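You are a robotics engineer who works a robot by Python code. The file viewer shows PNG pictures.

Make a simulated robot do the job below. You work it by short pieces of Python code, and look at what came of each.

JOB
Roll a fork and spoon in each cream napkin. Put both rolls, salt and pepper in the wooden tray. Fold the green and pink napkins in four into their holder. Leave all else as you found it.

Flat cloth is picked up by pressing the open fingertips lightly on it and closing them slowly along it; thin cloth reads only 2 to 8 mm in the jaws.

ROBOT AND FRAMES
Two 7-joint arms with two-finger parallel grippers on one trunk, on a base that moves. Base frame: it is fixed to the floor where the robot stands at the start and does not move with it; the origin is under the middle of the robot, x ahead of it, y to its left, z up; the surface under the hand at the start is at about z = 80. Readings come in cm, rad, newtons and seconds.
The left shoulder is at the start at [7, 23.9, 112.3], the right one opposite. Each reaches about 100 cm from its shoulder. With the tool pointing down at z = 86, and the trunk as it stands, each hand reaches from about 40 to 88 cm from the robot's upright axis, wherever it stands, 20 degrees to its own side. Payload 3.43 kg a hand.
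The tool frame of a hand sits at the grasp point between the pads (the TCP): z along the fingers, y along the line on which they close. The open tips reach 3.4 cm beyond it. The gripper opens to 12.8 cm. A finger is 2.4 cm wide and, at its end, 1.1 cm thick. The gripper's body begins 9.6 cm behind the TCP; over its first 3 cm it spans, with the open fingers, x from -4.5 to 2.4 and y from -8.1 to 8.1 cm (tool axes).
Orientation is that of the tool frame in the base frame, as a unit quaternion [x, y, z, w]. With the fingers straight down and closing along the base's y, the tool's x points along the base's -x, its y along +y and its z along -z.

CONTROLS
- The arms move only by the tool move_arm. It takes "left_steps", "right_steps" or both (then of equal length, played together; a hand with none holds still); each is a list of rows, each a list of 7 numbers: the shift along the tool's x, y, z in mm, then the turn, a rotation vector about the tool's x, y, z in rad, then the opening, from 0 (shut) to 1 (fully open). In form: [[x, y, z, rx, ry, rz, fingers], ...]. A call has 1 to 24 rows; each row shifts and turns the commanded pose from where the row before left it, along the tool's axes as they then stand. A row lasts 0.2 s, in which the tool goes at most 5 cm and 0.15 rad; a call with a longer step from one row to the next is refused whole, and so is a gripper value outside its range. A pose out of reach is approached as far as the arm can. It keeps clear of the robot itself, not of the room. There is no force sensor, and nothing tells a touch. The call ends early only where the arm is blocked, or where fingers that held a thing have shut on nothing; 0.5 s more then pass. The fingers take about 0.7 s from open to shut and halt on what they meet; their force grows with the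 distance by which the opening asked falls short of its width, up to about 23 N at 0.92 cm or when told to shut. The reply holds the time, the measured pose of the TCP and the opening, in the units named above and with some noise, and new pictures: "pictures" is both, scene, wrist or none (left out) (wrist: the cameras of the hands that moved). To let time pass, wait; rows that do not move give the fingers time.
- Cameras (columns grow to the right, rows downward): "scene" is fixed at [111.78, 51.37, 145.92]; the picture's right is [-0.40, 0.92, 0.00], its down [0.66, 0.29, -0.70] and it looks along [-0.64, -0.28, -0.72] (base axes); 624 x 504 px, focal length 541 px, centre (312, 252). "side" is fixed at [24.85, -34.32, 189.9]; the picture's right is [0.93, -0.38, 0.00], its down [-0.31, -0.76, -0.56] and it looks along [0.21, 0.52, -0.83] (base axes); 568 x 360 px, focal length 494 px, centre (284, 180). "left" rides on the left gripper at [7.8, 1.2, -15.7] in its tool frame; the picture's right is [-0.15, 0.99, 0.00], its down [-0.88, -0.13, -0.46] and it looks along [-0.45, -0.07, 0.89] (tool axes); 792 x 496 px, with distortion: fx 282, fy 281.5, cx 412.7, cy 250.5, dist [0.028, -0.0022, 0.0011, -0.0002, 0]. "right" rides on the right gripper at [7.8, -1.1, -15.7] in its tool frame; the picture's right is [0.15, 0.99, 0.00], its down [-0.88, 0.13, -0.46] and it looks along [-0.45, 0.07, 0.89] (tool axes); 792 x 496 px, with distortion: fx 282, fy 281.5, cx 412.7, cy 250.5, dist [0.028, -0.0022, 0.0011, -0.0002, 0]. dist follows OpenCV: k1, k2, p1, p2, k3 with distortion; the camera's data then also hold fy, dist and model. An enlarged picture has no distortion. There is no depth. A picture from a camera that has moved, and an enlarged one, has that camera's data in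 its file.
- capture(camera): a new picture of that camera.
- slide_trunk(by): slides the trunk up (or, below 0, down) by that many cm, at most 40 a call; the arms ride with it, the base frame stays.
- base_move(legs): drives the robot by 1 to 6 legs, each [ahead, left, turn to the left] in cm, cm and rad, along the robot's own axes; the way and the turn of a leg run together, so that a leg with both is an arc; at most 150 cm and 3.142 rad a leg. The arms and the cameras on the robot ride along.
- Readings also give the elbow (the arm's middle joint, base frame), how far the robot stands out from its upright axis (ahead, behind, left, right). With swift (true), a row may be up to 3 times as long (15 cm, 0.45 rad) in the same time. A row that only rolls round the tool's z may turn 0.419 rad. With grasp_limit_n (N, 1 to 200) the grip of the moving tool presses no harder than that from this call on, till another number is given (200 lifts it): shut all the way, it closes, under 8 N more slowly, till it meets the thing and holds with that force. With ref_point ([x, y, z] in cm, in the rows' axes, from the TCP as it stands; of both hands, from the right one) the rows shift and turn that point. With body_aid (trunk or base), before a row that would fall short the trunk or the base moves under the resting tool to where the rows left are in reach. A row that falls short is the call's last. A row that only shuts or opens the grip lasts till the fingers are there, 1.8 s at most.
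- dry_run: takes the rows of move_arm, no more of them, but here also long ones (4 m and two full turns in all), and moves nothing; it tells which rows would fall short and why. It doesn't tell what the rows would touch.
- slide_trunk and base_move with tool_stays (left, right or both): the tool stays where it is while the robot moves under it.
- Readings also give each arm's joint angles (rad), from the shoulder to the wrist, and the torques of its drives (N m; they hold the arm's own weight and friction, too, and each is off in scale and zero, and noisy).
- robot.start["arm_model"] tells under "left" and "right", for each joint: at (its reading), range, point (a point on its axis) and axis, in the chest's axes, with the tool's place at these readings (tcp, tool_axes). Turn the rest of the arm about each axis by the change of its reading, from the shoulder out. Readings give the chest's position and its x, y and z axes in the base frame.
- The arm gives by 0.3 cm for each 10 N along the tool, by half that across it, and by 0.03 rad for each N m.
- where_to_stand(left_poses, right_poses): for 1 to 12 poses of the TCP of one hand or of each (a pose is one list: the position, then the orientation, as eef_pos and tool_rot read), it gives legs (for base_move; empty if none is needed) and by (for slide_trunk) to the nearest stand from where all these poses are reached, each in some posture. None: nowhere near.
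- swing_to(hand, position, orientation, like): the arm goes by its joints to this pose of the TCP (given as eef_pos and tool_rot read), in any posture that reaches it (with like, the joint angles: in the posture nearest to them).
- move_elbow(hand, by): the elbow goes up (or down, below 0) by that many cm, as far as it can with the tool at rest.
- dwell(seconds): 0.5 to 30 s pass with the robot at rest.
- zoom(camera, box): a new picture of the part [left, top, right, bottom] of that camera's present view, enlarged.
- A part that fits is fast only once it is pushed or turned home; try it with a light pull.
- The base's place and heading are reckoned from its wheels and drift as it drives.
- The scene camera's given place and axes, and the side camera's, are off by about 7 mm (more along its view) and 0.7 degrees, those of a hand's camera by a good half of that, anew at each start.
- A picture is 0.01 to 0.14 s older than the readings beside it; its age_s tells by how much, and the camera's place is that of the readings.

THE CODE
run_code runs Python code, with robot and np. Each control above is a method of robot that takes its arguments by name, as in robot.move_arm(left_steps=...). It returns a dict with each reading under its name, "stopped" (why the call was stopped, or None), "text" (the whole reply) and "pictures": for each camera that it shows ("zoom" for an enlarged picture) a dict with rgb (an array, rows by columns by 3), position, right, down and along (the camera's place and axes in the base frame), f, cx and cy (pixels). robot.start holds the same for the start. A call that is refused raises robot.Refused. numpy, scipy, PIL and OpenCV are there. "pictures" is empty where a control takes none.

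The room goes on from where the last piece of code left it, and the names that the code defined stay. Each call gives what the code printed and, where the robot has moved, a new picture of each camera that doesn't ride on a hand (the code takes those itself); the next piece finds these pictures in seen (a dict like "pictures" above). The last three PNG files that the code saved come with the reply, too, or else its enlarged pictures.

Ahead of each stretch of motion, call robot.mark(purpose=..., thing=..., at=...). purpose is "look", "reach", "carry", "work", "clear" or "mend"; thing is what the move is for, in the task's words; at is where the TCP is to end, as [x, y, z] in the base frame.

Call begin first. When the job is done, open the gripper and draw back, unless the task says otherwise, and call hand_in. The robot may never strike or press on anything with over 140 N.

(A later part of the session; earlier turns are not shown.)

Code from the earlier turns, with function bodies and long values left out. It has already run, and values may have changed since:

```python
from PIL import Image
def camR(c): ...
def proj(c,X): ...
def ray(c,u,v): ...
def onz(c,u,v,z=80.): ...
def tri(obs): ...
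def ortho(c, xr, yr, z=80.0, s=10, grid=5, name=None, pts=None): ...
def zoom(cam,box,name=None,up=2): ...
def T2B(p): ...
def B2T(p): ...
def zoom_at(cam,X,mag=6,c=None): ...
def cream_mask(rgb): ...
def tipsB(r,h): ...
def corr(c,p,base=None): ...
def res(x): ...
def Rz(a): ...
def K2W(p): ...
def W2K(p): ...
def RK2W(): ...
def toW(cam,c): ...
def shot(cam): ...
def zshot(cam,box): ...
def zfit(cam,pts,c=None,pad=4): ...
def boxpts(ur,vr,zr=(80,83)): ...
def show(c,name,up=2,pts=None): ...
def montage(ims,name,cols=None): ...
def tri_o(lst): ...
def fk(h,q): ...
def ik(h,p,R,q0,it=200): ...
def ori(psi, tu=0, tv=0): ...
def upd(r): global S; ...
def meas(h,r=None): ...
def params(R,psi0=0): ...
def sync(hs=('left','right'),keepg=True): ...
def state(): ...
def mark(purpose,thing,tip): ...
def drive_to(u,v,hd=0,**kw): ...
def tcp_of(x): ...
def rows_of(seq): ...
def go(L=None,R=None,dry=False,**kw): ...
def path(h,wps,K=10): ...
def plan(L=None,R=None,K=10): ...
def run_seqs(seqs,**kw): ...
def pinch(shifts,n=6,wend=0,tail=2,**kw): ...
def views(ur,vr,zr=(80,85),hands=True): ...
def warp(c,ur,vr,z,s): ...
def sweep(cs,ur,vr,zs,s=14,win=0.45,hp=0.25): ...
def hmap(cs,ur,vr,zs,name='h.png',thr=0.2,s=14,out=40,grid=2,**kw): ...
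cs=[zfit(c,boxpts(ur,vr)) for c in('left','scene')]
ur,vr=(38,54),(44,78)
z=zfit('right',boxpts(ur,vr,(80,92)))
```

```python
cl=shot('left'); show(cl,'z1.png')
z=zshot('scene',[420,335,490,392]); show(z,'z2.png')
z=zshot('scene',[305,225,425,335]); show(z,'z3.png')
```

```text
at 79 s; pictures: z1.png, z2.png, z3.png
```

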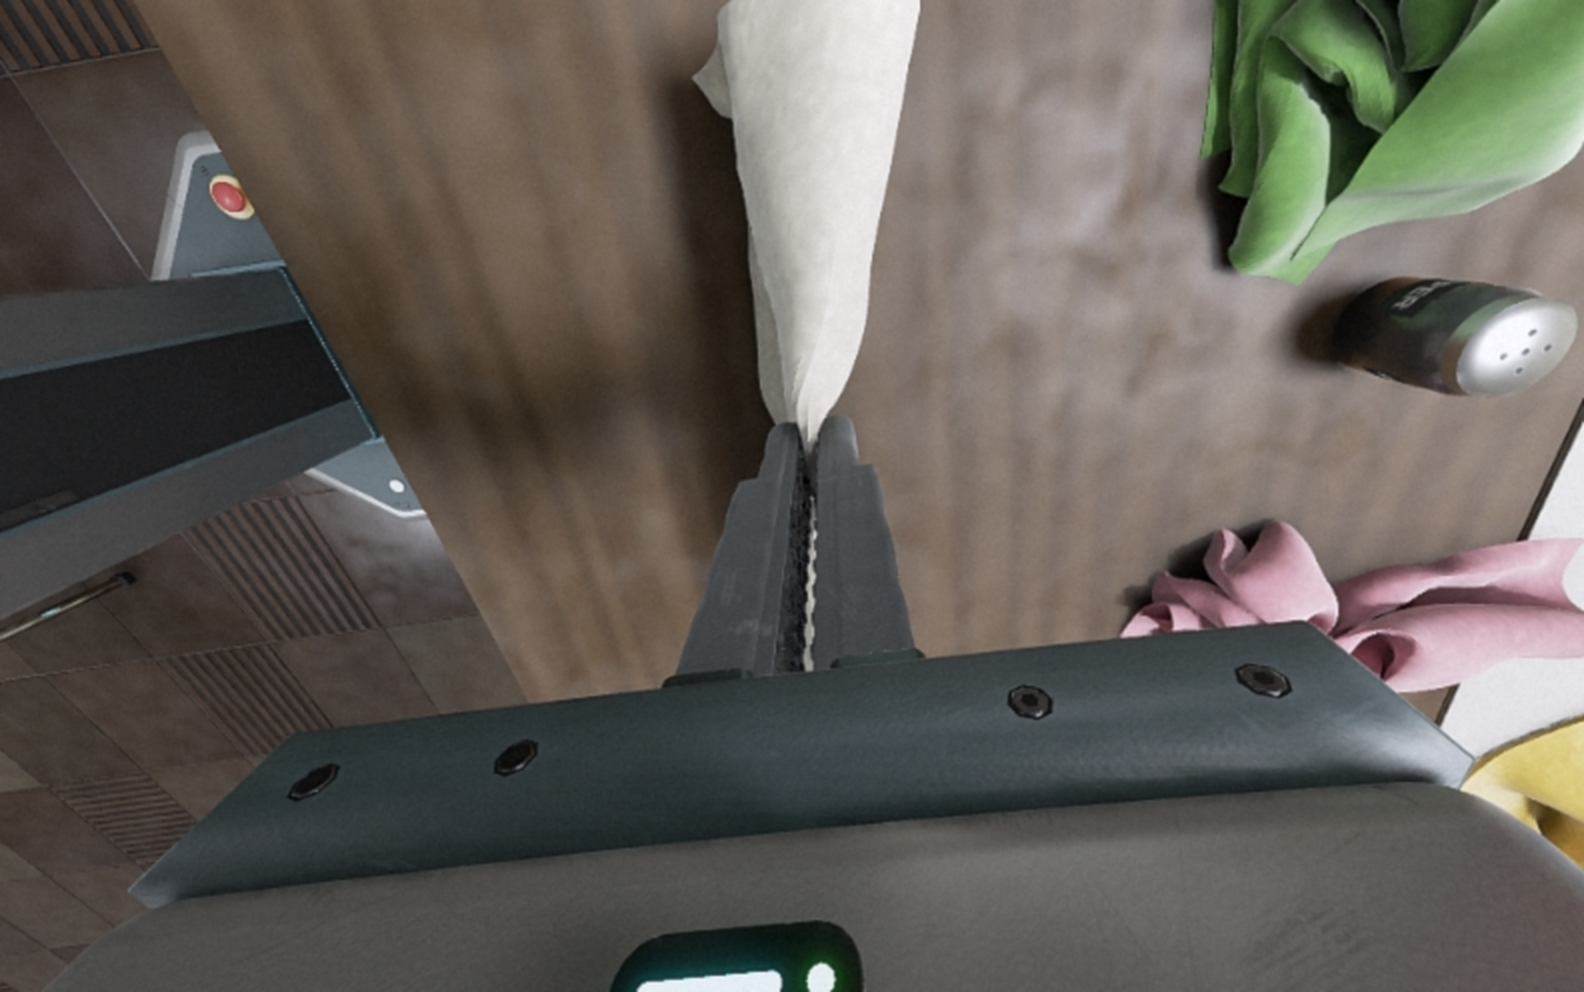

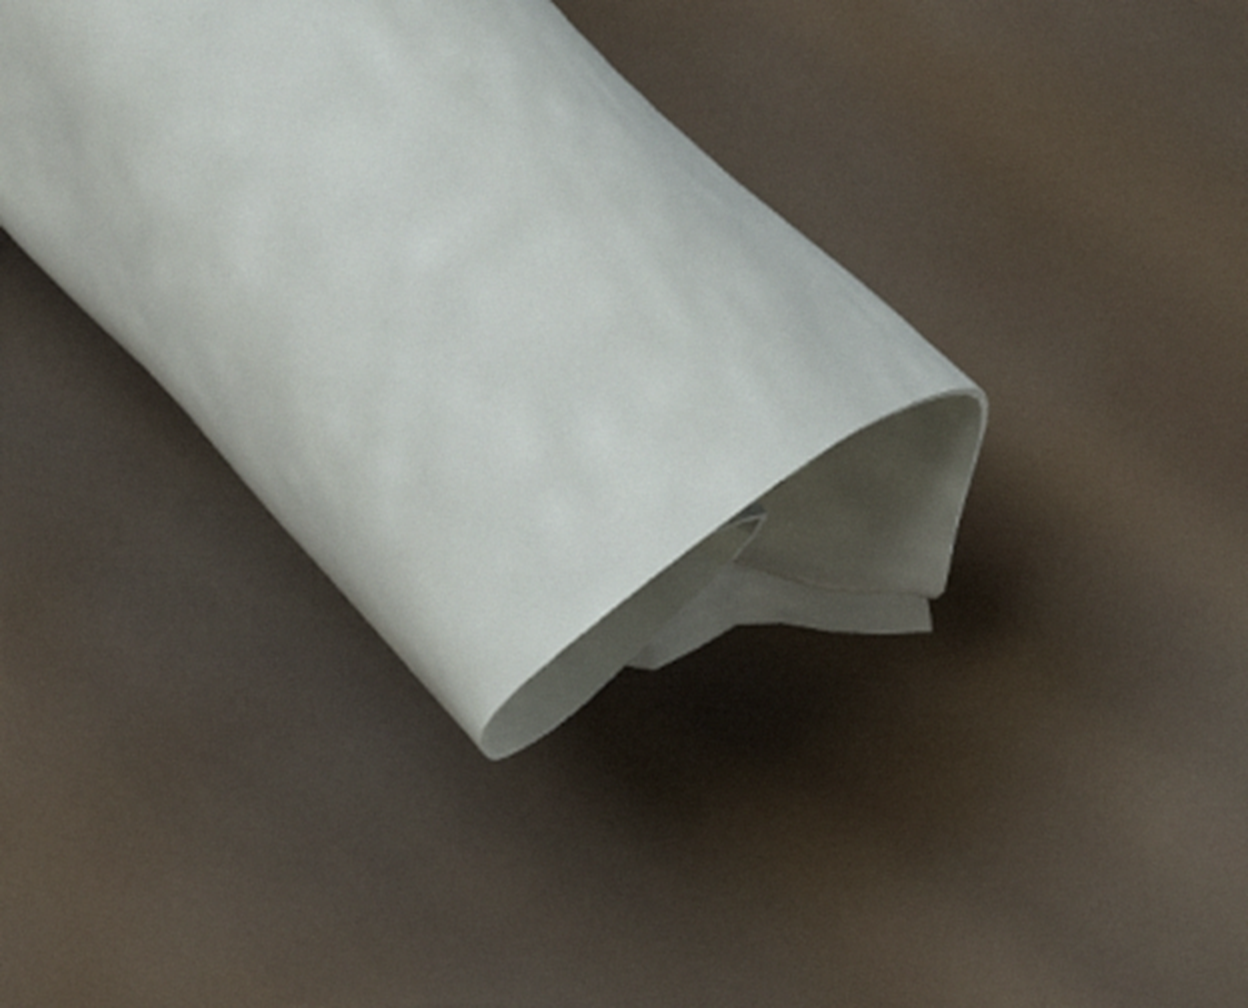

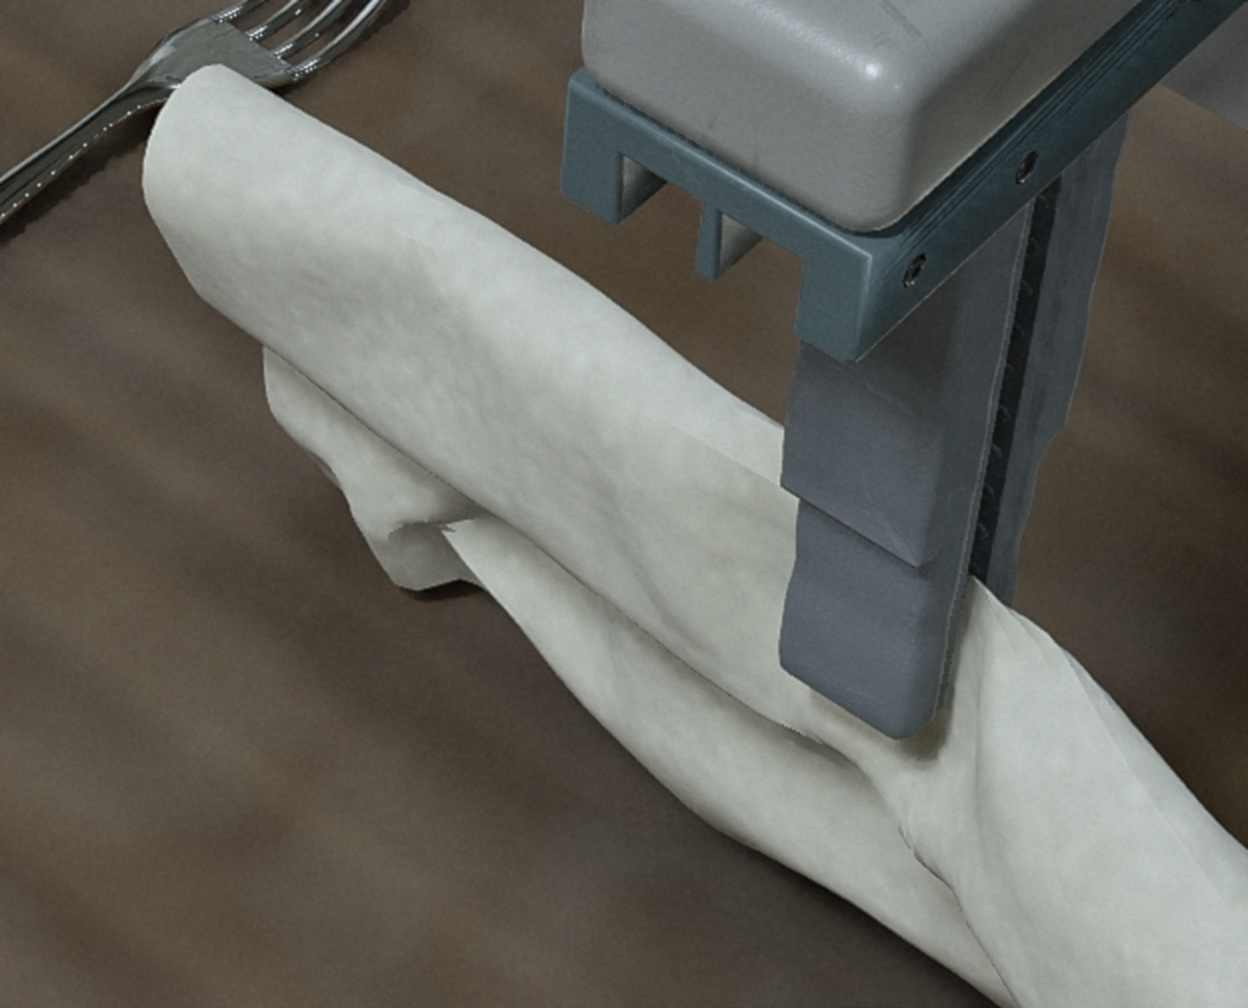

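```python
sc=shot('scene'); sd=shot('side')
def onv(c,u,v,val,ax=1):
    d=ray(c,u,v); o=np.asarray(c['position']); return (o+d*(val-o[ax])/d[ax]).round(1)
zA=zshot('scene',[420,335,490,392]); zB=zshot('scene',[305,225,425,335])
for p in((495,757),(985,395),(940,595),(932,630),(650,668)): print('left end',p,[onv(zA,p[0]/2,p[1]/2,a,0) for a in(44,46,48,50)])
for p in((215,68),(190,285),(410,590),(700,815),(810,735)): print('right',p,[onv(zB,p[0]/2,p[1]/2,a,0) for a in(45,47,49)])
z=zfit('left',boxpts((42,54),(60,74),(82,88))); show(z,'z1.png')
for tu in(-30,-45,-55):
    print(tu); s=go([(7,(41,61,88.5,-90,tu*0.3,6,0)),(9,(36,61,82.8,-90,tu,0,0))],dry=True)
```

```text
left end (495, 757) [array([44. , 70.3, 74.1]), array([46. , 70.8, 77.2]), array([48. , 71.4, 80.3]), array([50. , 72. , 83.4])]
left end (985, 395) [array([44. , 73. , 82.5]), array([46. , 73.4, 85.2]), array([48. , 73.9, 87.9]), array([50. , 74.3, 90.7])]
left end (940, 595) [array([44. , 73.3, 79.8]), array([46. , 73.7, 82.6]), array([48. , 74.1, 85.5]), array([50. , 74.5, 88.4])]
left end (932, 630) [array([44. , 73.3, 79.3]), array([46. , 73.7, 82.2]), array([48. , 74.2, 85.1]), array([50. , 74.6, 87.9])]
left end (650, 668) [array([44. , 71.3, 76.6]), array([46. , 71.8, 79.6]), array([48. , 72.3, 82.5]), array([50. , 72.8, 85.5])]
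right (215, 68) [array([45. , 45.1, 89.8]), array([47. , 46.7, 92.3]), array([49. , 48.4, 94.7])]
right (190, 285) [array([45. , 44.6, 84.2]), array([47. , 46.3, 86.9]), array([49. , 48. , 89.6])]
right (410, 590) [array([45. , 49.8, 80. ]), array([47. , 51.3, 82.9]), array([49. , 52.7, 85.8])]
right (700, 815) [array([45. , 56.3, 79. ]), array([47. , 57.5, 82. ]), array([49. , 58.6, 84.9])]
right (810, 735) [array([45. , 58.1, 82.8]), array([47. , 59.2, 85.6]), array([49. , 60.3, 88.4])]
-30
left rows 16 max step 11.3 0.056
every row is in reach
-45
left rows 16 max step 11.0 0.079
every row is in reach
-55
left rows 16 max step 11.5 0.095
every row is in reach
at 79 s; pictures: scene, side, z1.png
```

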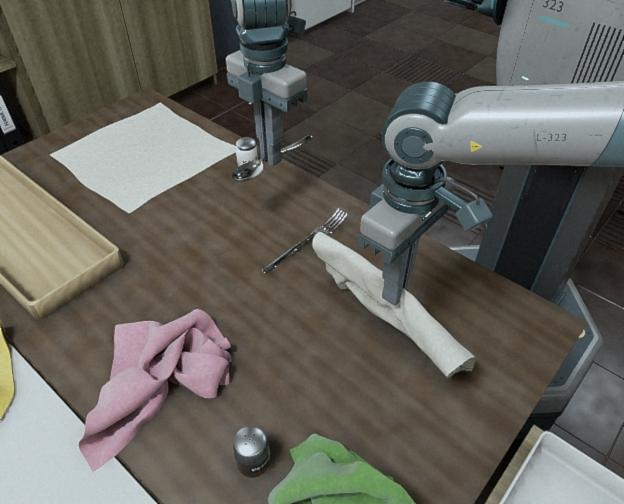

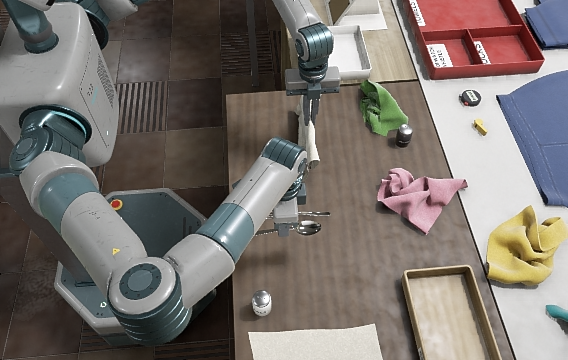

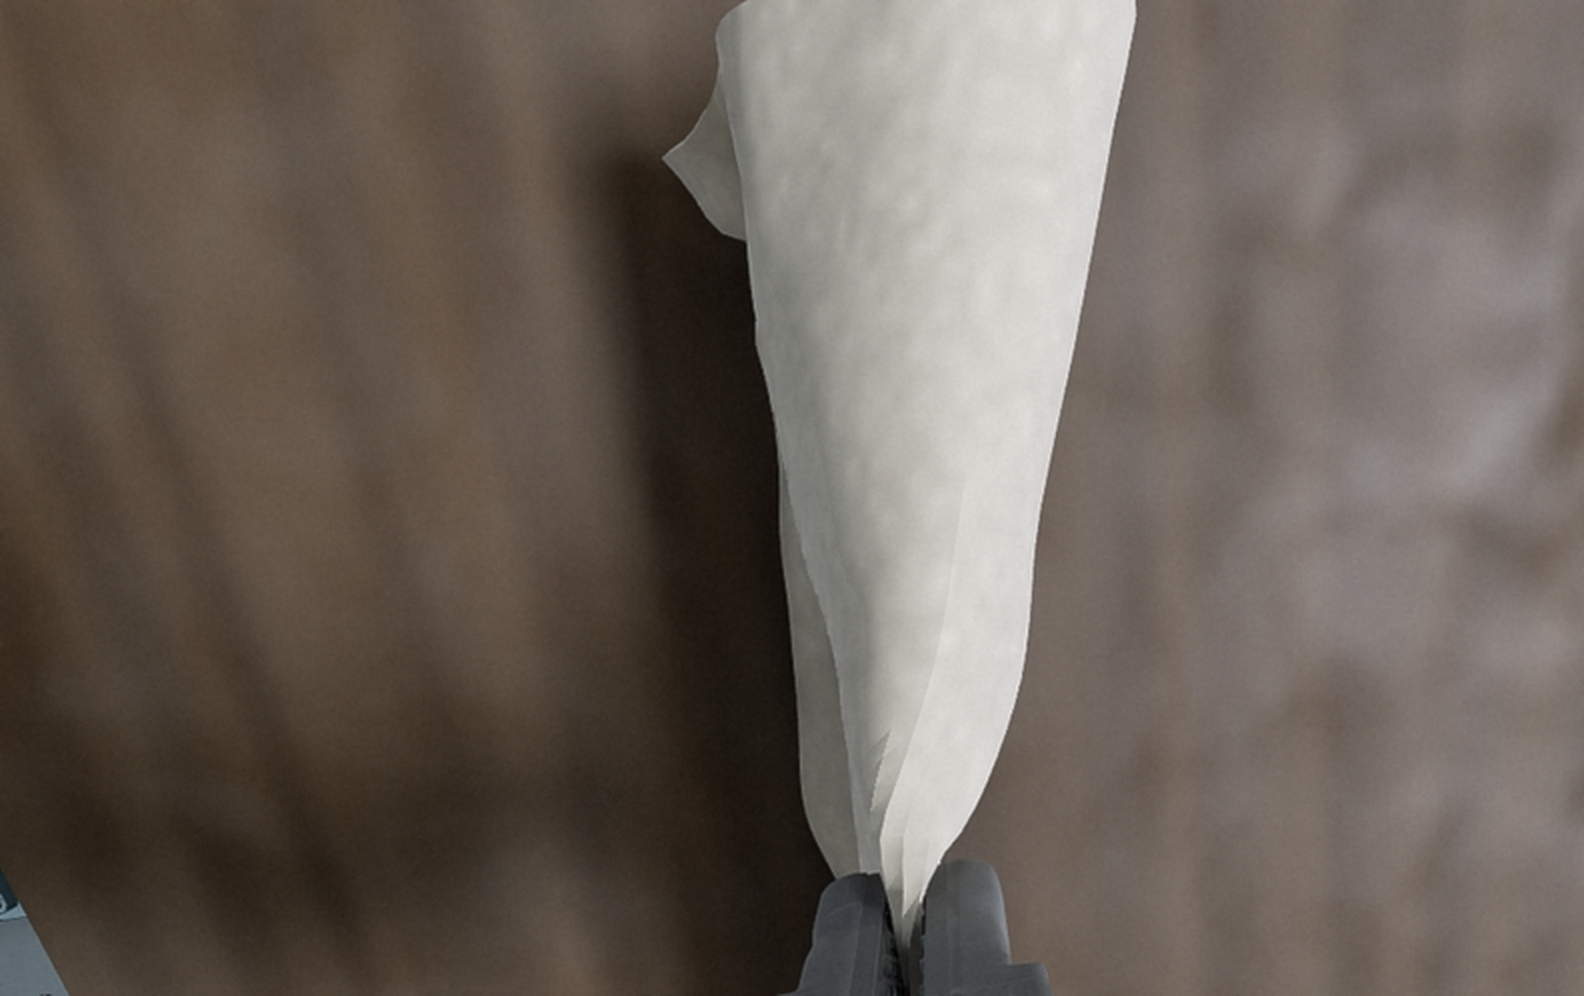

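```python
r=go([(5,(43,61,88.8,-90,0,10,0)),(5,(38.3,61,85.8,-90,-5,7,0)),(5,(35,61,83.0,-90,-15,2,0))])
ur,vr=(30,48),(44,78)
for c,n in(('scene','z1.png'),('side','z2.png')): show(zfit(c,boxpts(ur,vr,(80,86))),n)
show(shot('left'),'z3.png')
```

```text
left tip [34.86 60.82 83.1 ] ori [-90.1 -14.8   2.2] w 0.48 | err [-0.14 -0.18  0.1 ] q [ 1.77  0.25 -1.92  1.74  1.98 -1.33 -0.21]
right tip [37.94 27.84 91.12] ori [-0.1 -0.3 -0.1] w 0.62 | err [-0.06 -0.16  0.12] q [ 1.99  0.98 -1.95  2.02 -1.38  1.45 -2.16]
base [-15.2  60.1] 0.02 t 83.1
at 84 s; pictures: scene, side, z1.png, z2.png, z3.png
```

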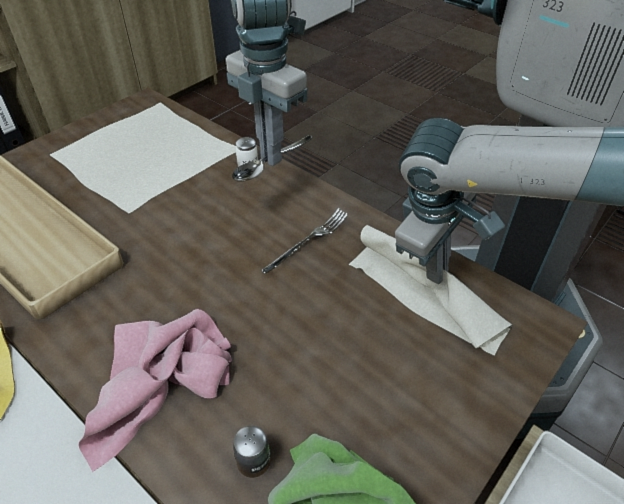

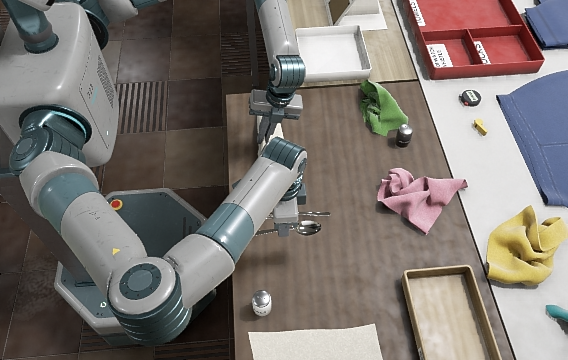

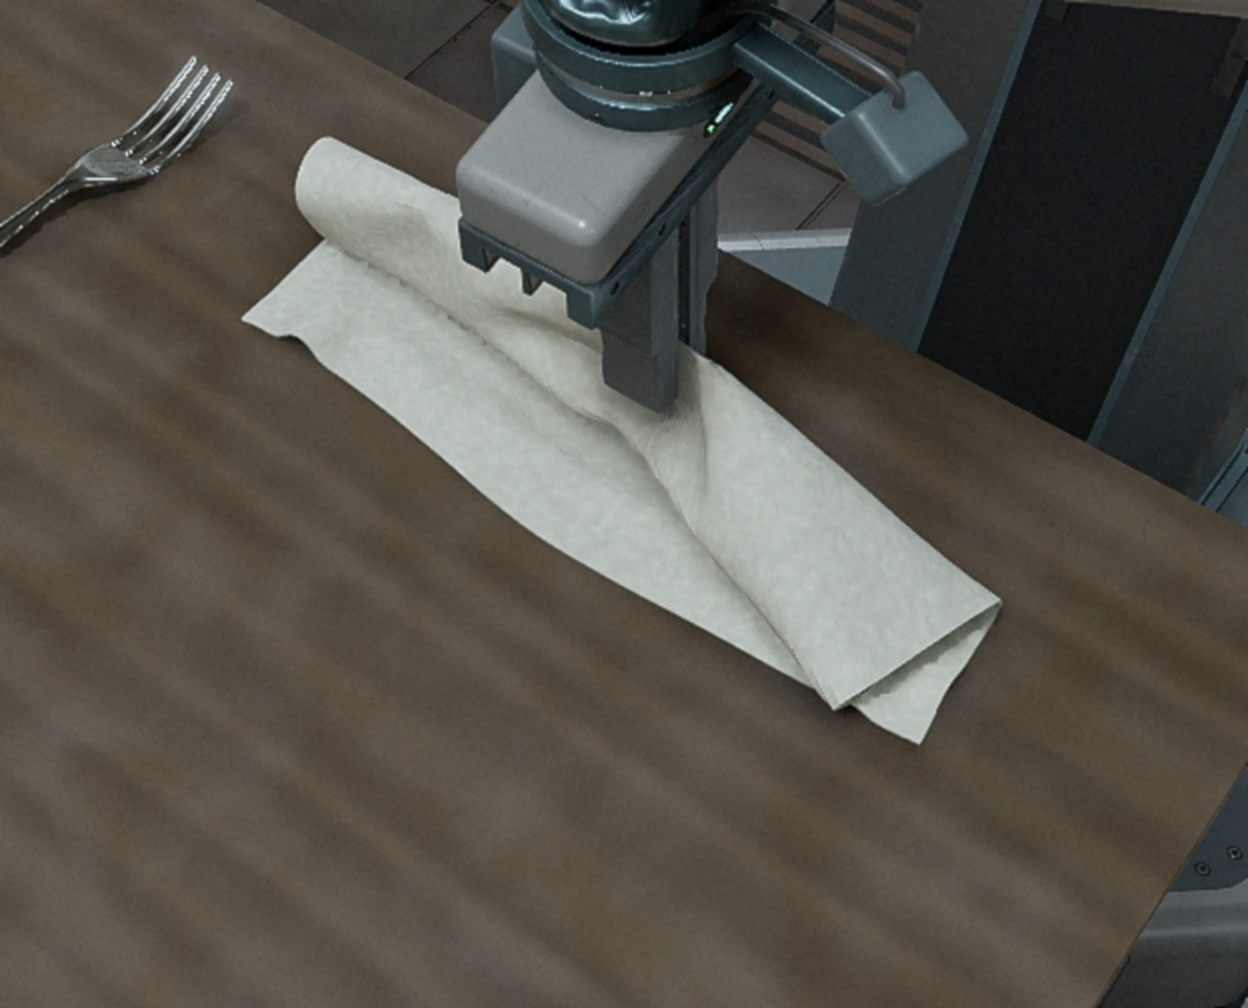

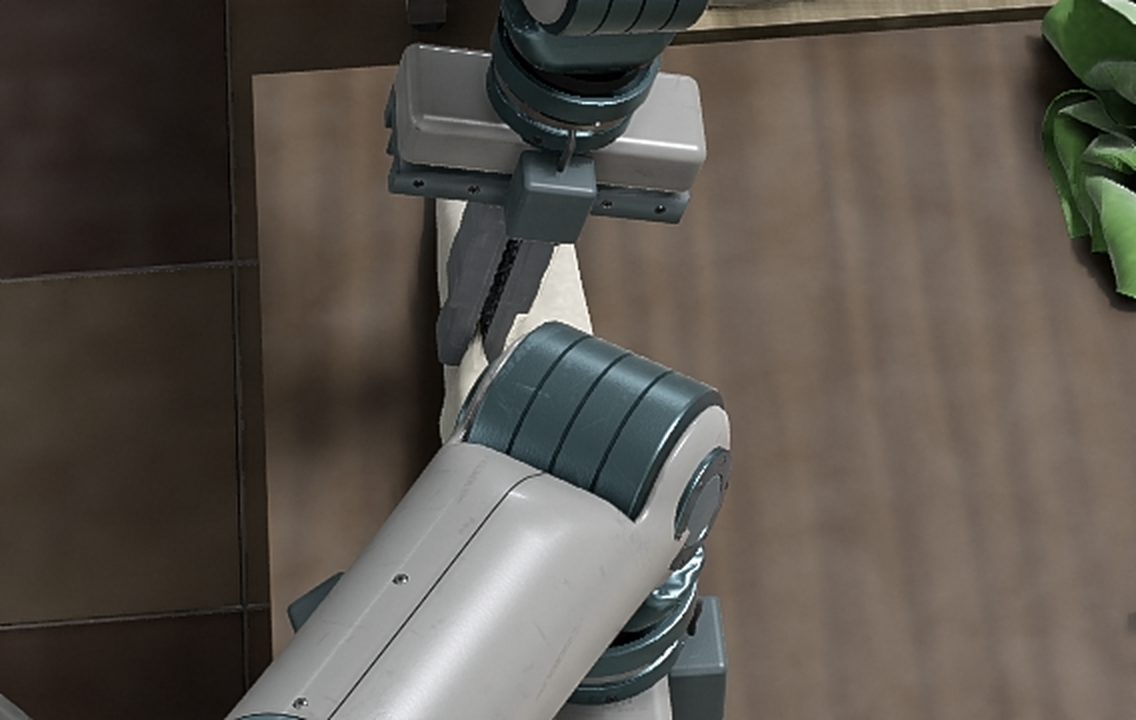

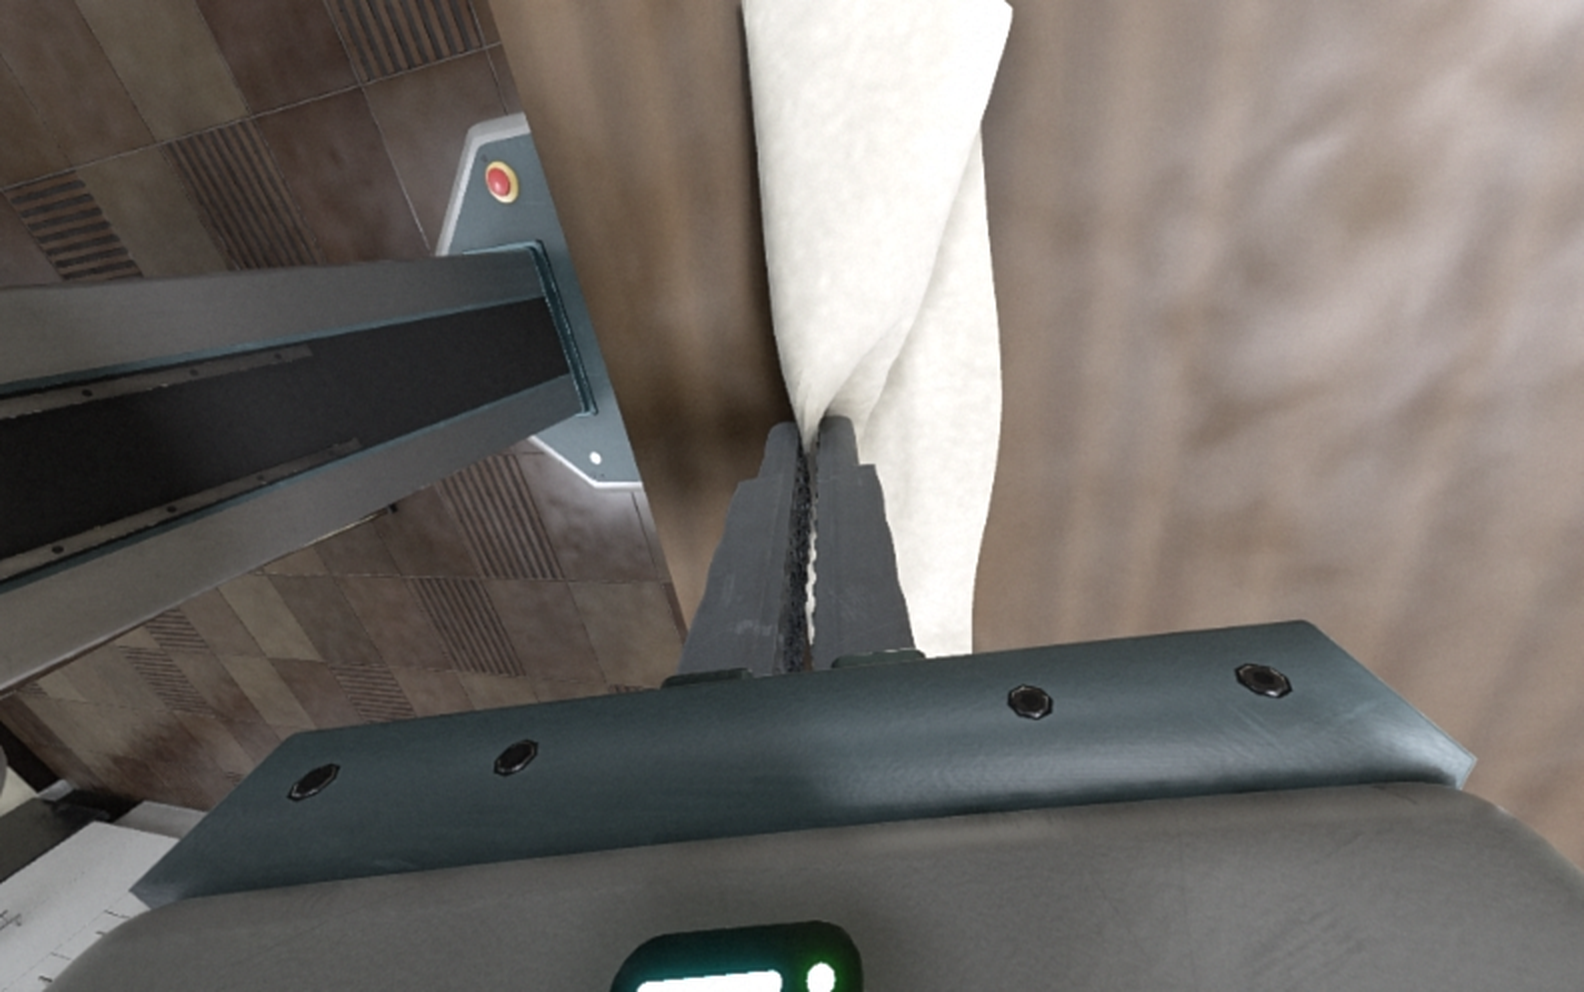

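```python
ur,vr=(30,46),(44,78)
cs=[zfit(c,boxpts(ur,vr)) for c in('left','scene','right')]
montage([ortho(c,ur,vr,z=80.5,s=30,grid=2) for c in cs[:2]],'m1.png',1)
show(zshot('scene',[465,310,525,360]),'z1.png')
z=zshot('right',[600,150,792,330]); Image.fromarray(z['rgb']).rotate(180).resize((1584,996)).save('z3.png')
```

```text
at 84 s; pictures: m1.png, z1.png, z3.png
```

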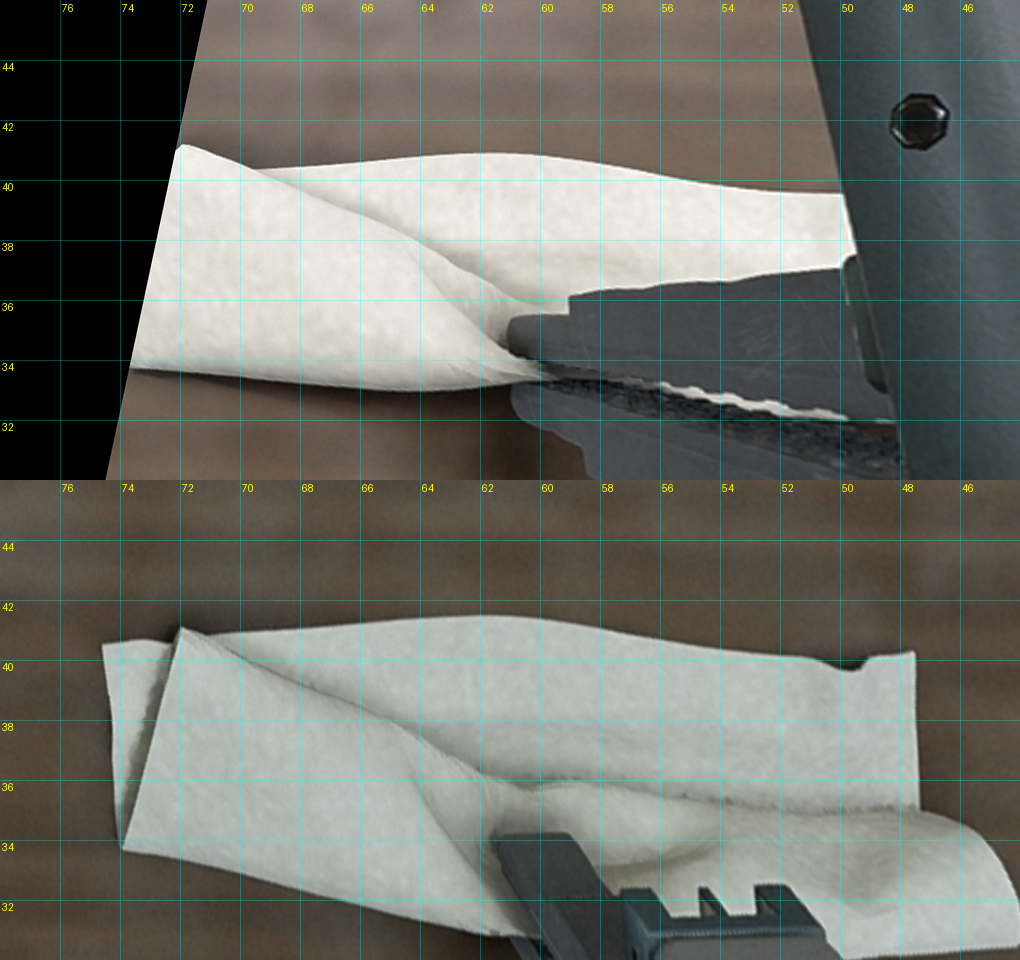

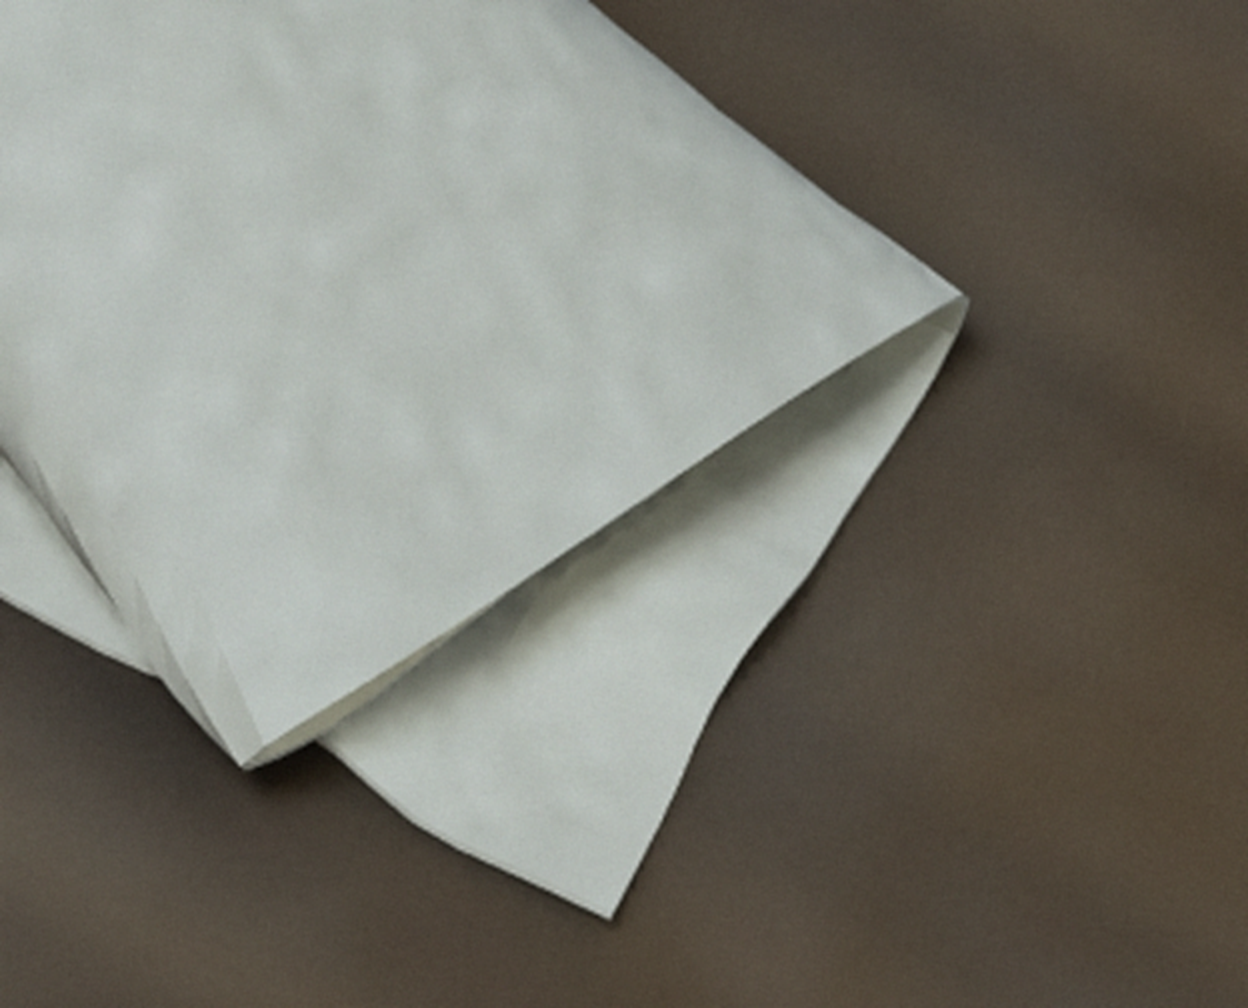

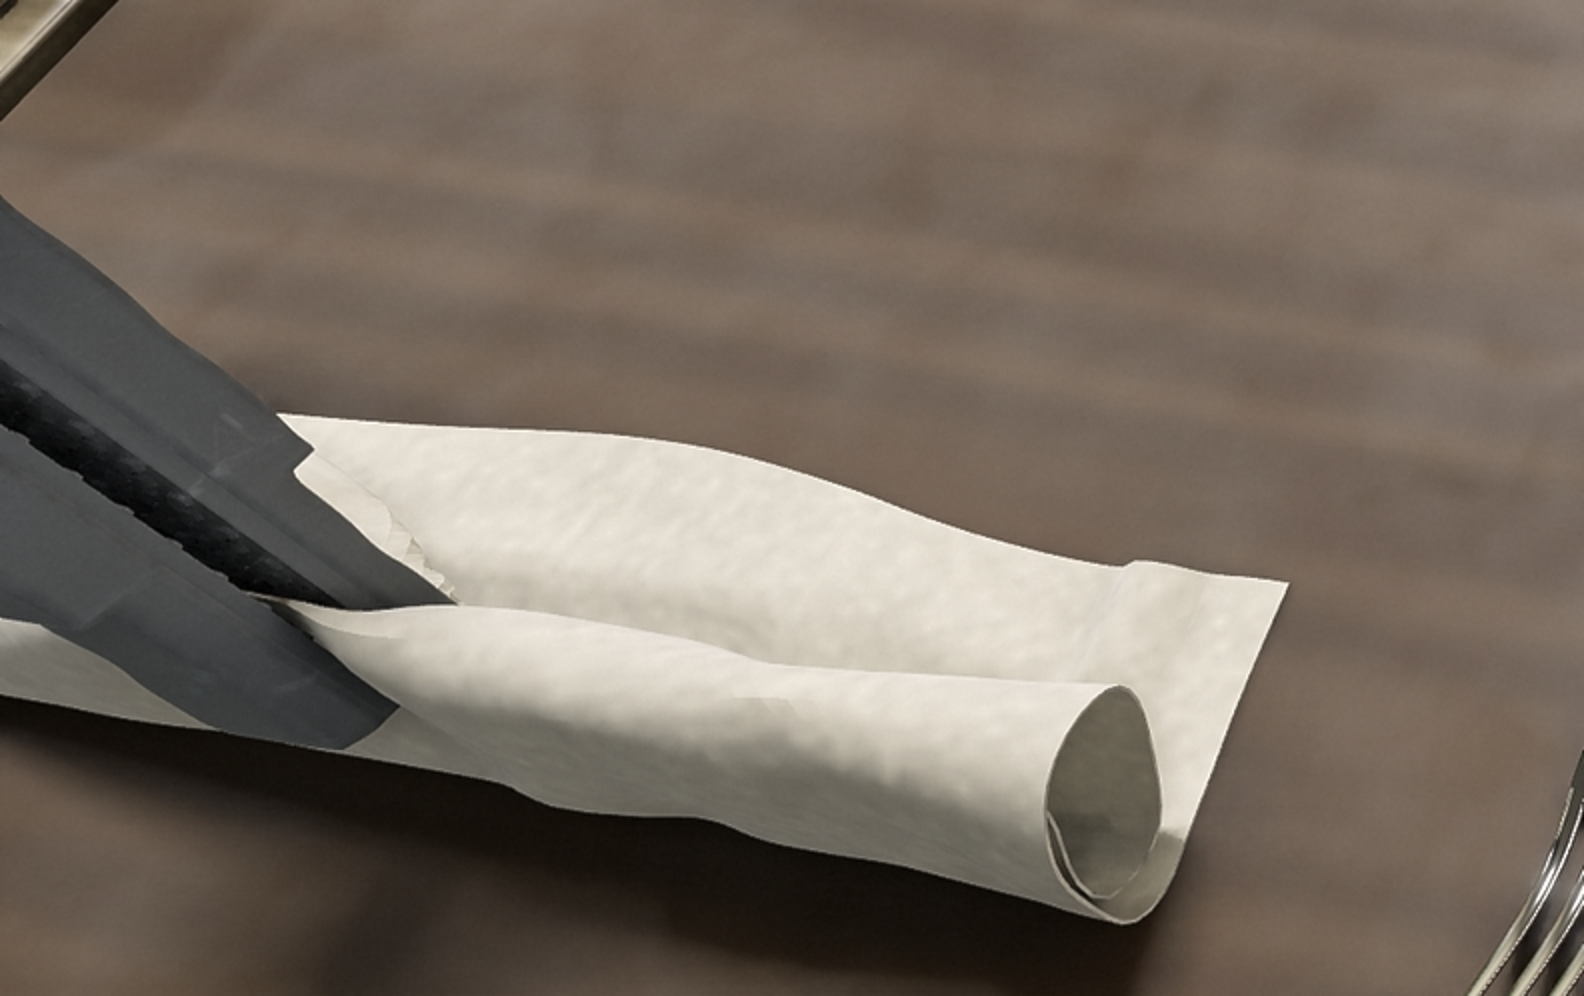

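```python
Lw=[(5,(37.8,61,83.0,-90,-35,0,0)),(5,(40.0,61,82.0,-90,-54,0,0))]
s=go(Lw,dry=True); r=go(Lw)
ur,vr=(30,48),(44,78)
show(zfit('scene',boxpts(ur,vr,(80,86))),'z1.png'); show(shot('left'),'z2.png')
z=zshot('right',[600,170,792,350]); Image.fromarray(z['rgb']).rotate(180).resize((1584,996)).save('z3.png')
```

```text
left rows 10 max step 8.4 0.072
every row is in reach
left tip [39.89 60.94 82.13] ori [-89.6 -53.9  -0. ] w 0.47 | err [-0.11 -0.06  0.13] q [ 1.49 -0.03 -1.96  0.69  2.43 -1.99 -0.83]
right tip [37.92 27.86 91.14] ori [-0.1 -0.2 -0. ] w 0.62 | err [-0.08 -0.14  0.14] q [ 1.99  0.98 -1.96  2.03 -1.38  1.45 -2.15]
base [-15.2  60.1] 0.02 t 86.1
at 86 s; pictures: scene, side, z1.png, z2.png, z3.png
```

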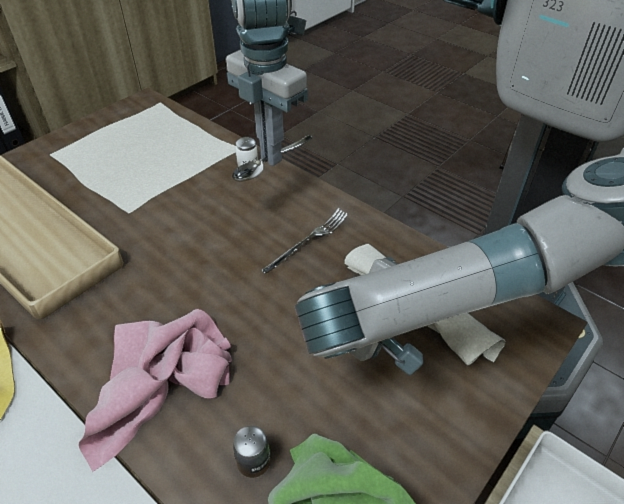

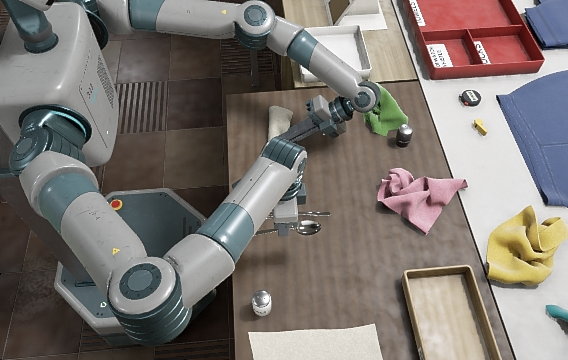

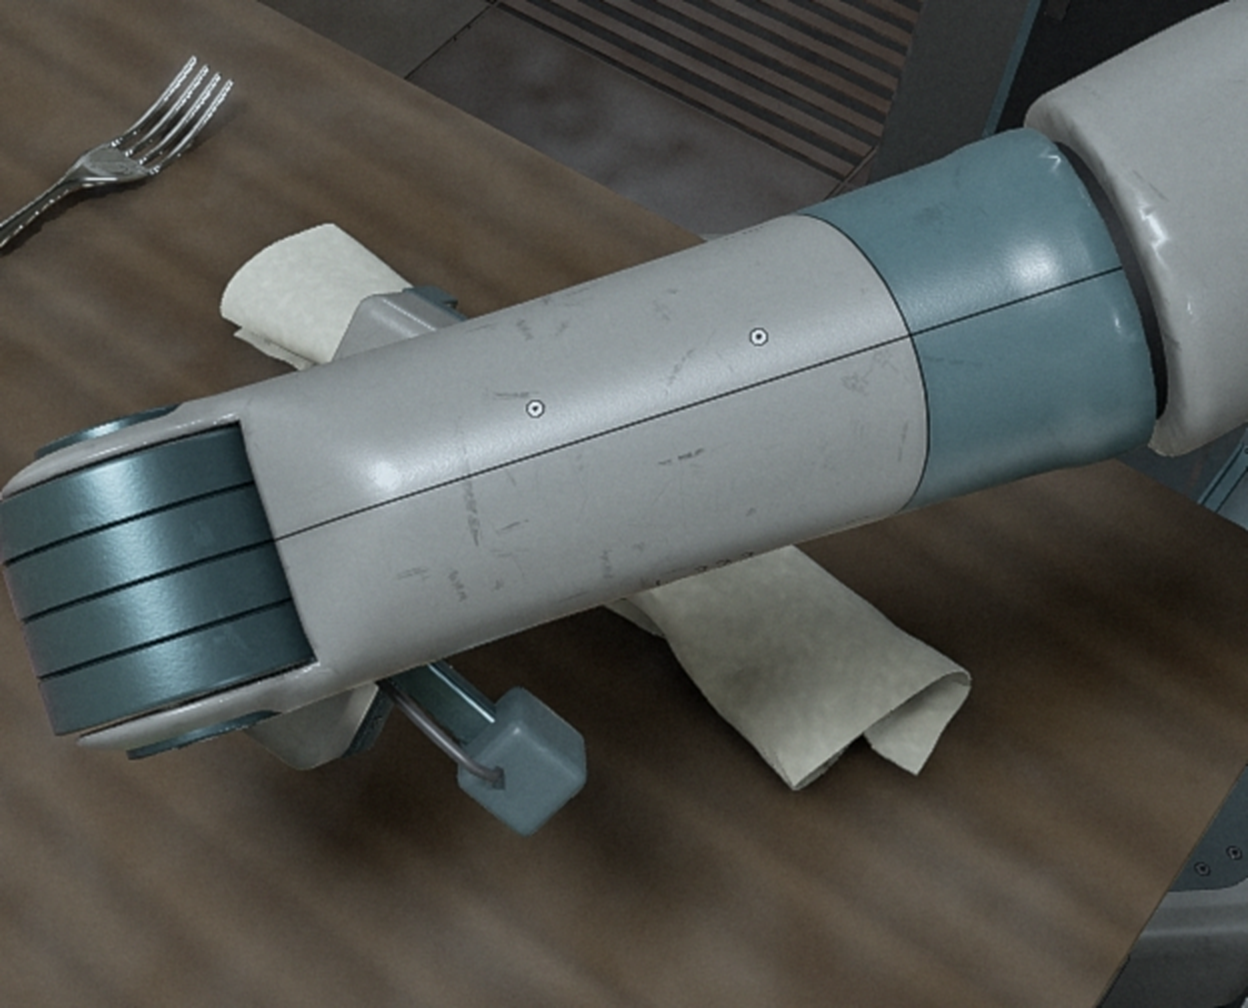

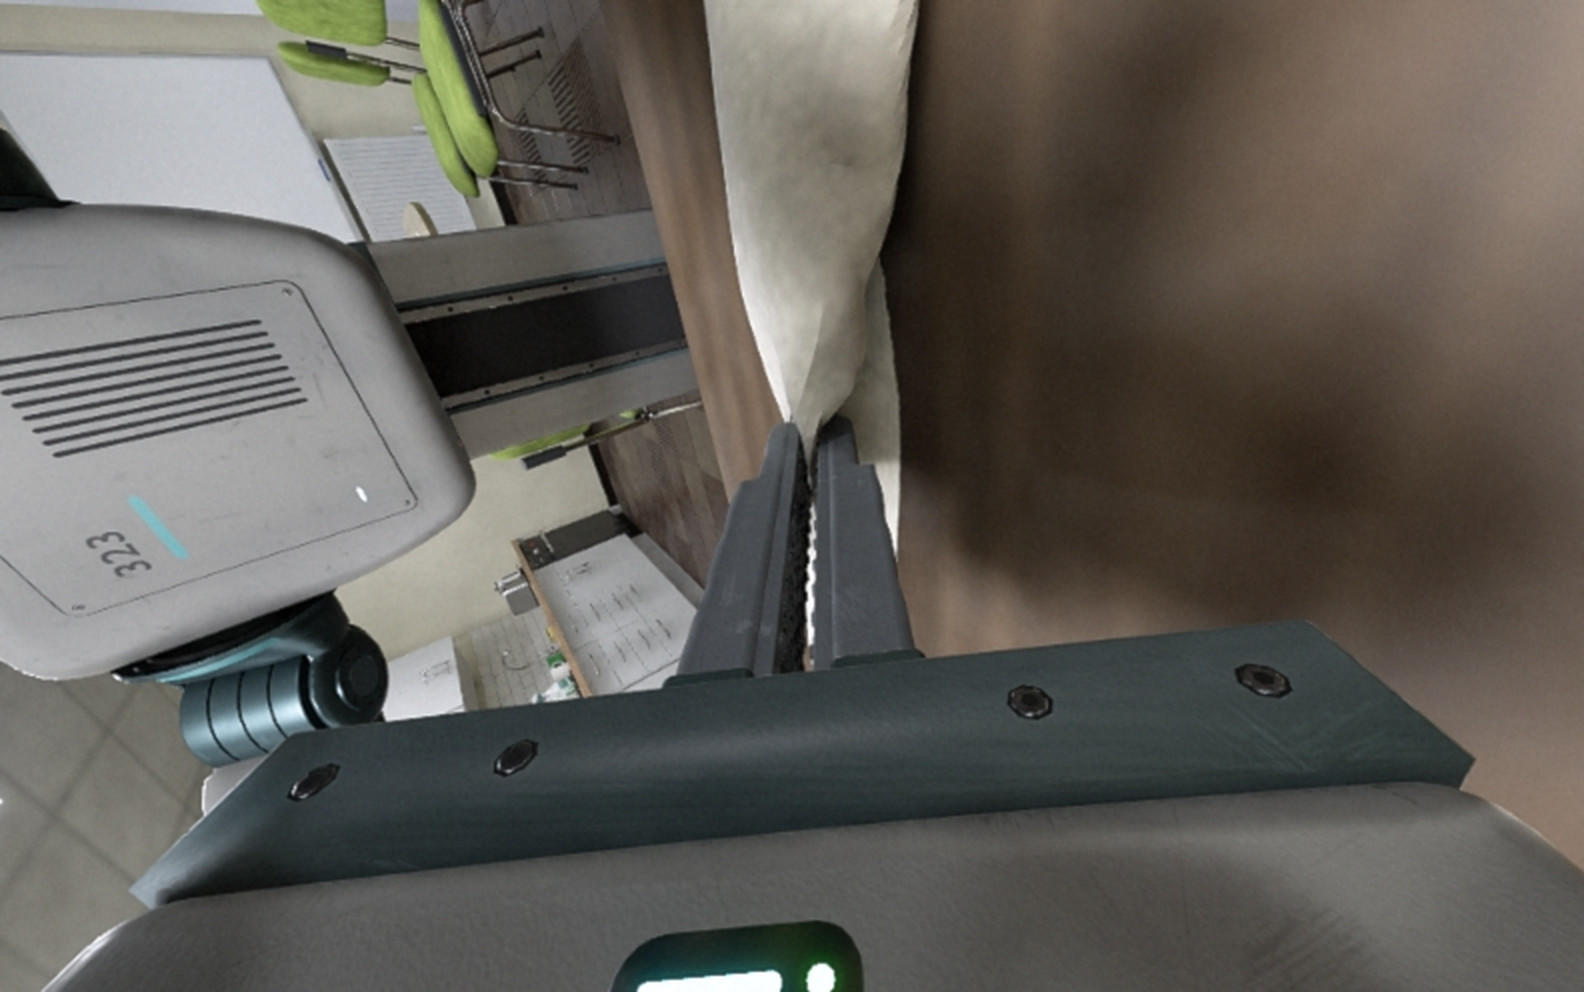

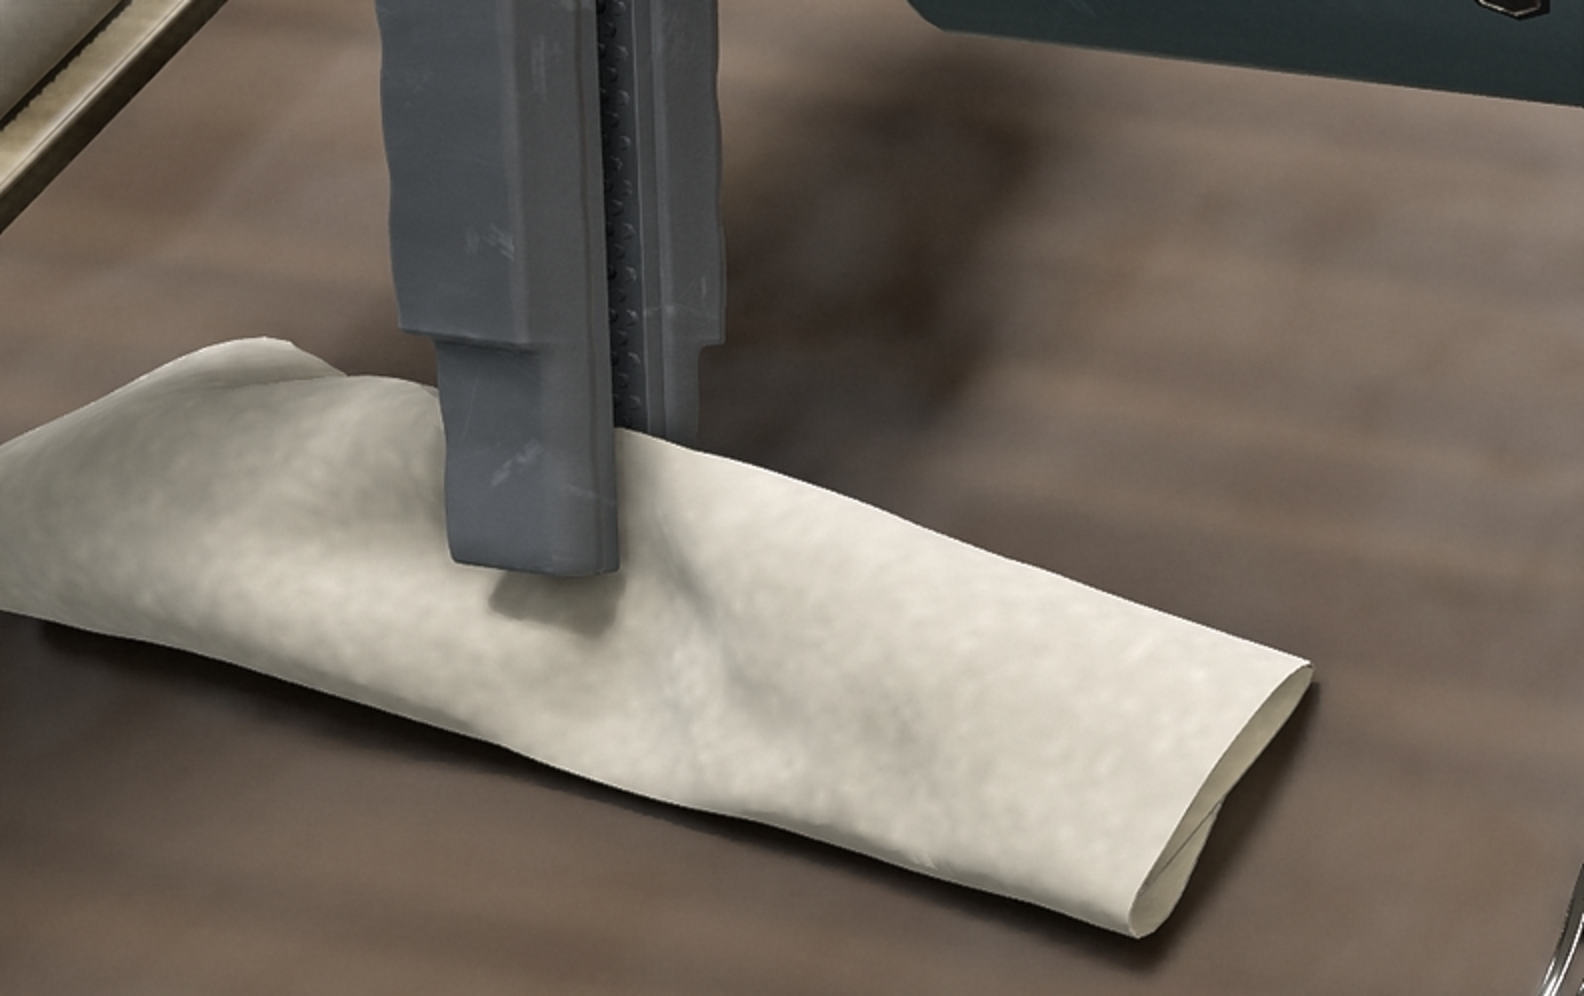

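```python
mark('clear','roll',(44,58,90))
r=go([(3,(39.35,61,82.9,-90,-53,0,2.8)),(1,()),(4,(42,61,85.3,-90,-48,0,3.0)),(8,(43,56,91,-55,-10,0,3.2))])
ur,vr=(30,48),(44,78)
cs=[zfit(c,boxpts(ur,vr)) for c in('left','scene','right')]
show(cs[1],'z1.png'); montage([ortho(c,ur,vr,z=81,s=24,grid=2) for c in cs],'m1.png',1)
show(zfit('scene',boxpts((35,46),(67,76))),'z3.png')
```

```text
left tip [42.85 55.88 91.07] ori [-55.  -10.    0.2] w 3.28 | err [-0.15 -0.12  0.07] q [ 1.98  0.08 -2.05  1.45  2.23 -1.29  0.16]
right tip [37.97 27.85 91.11] ori [-0.1 -0.3 -0.1] w 0.62 | err [-0.03 -0.15  0.11] q [ 1.99  0.98 -1.95  2.02 -1.38  1.45 -2.16]
base [-15.2  60.1] 0.02 t 90.4
at 90 s; pictures: scene, side, z1.png, m1.png, z3.png
```

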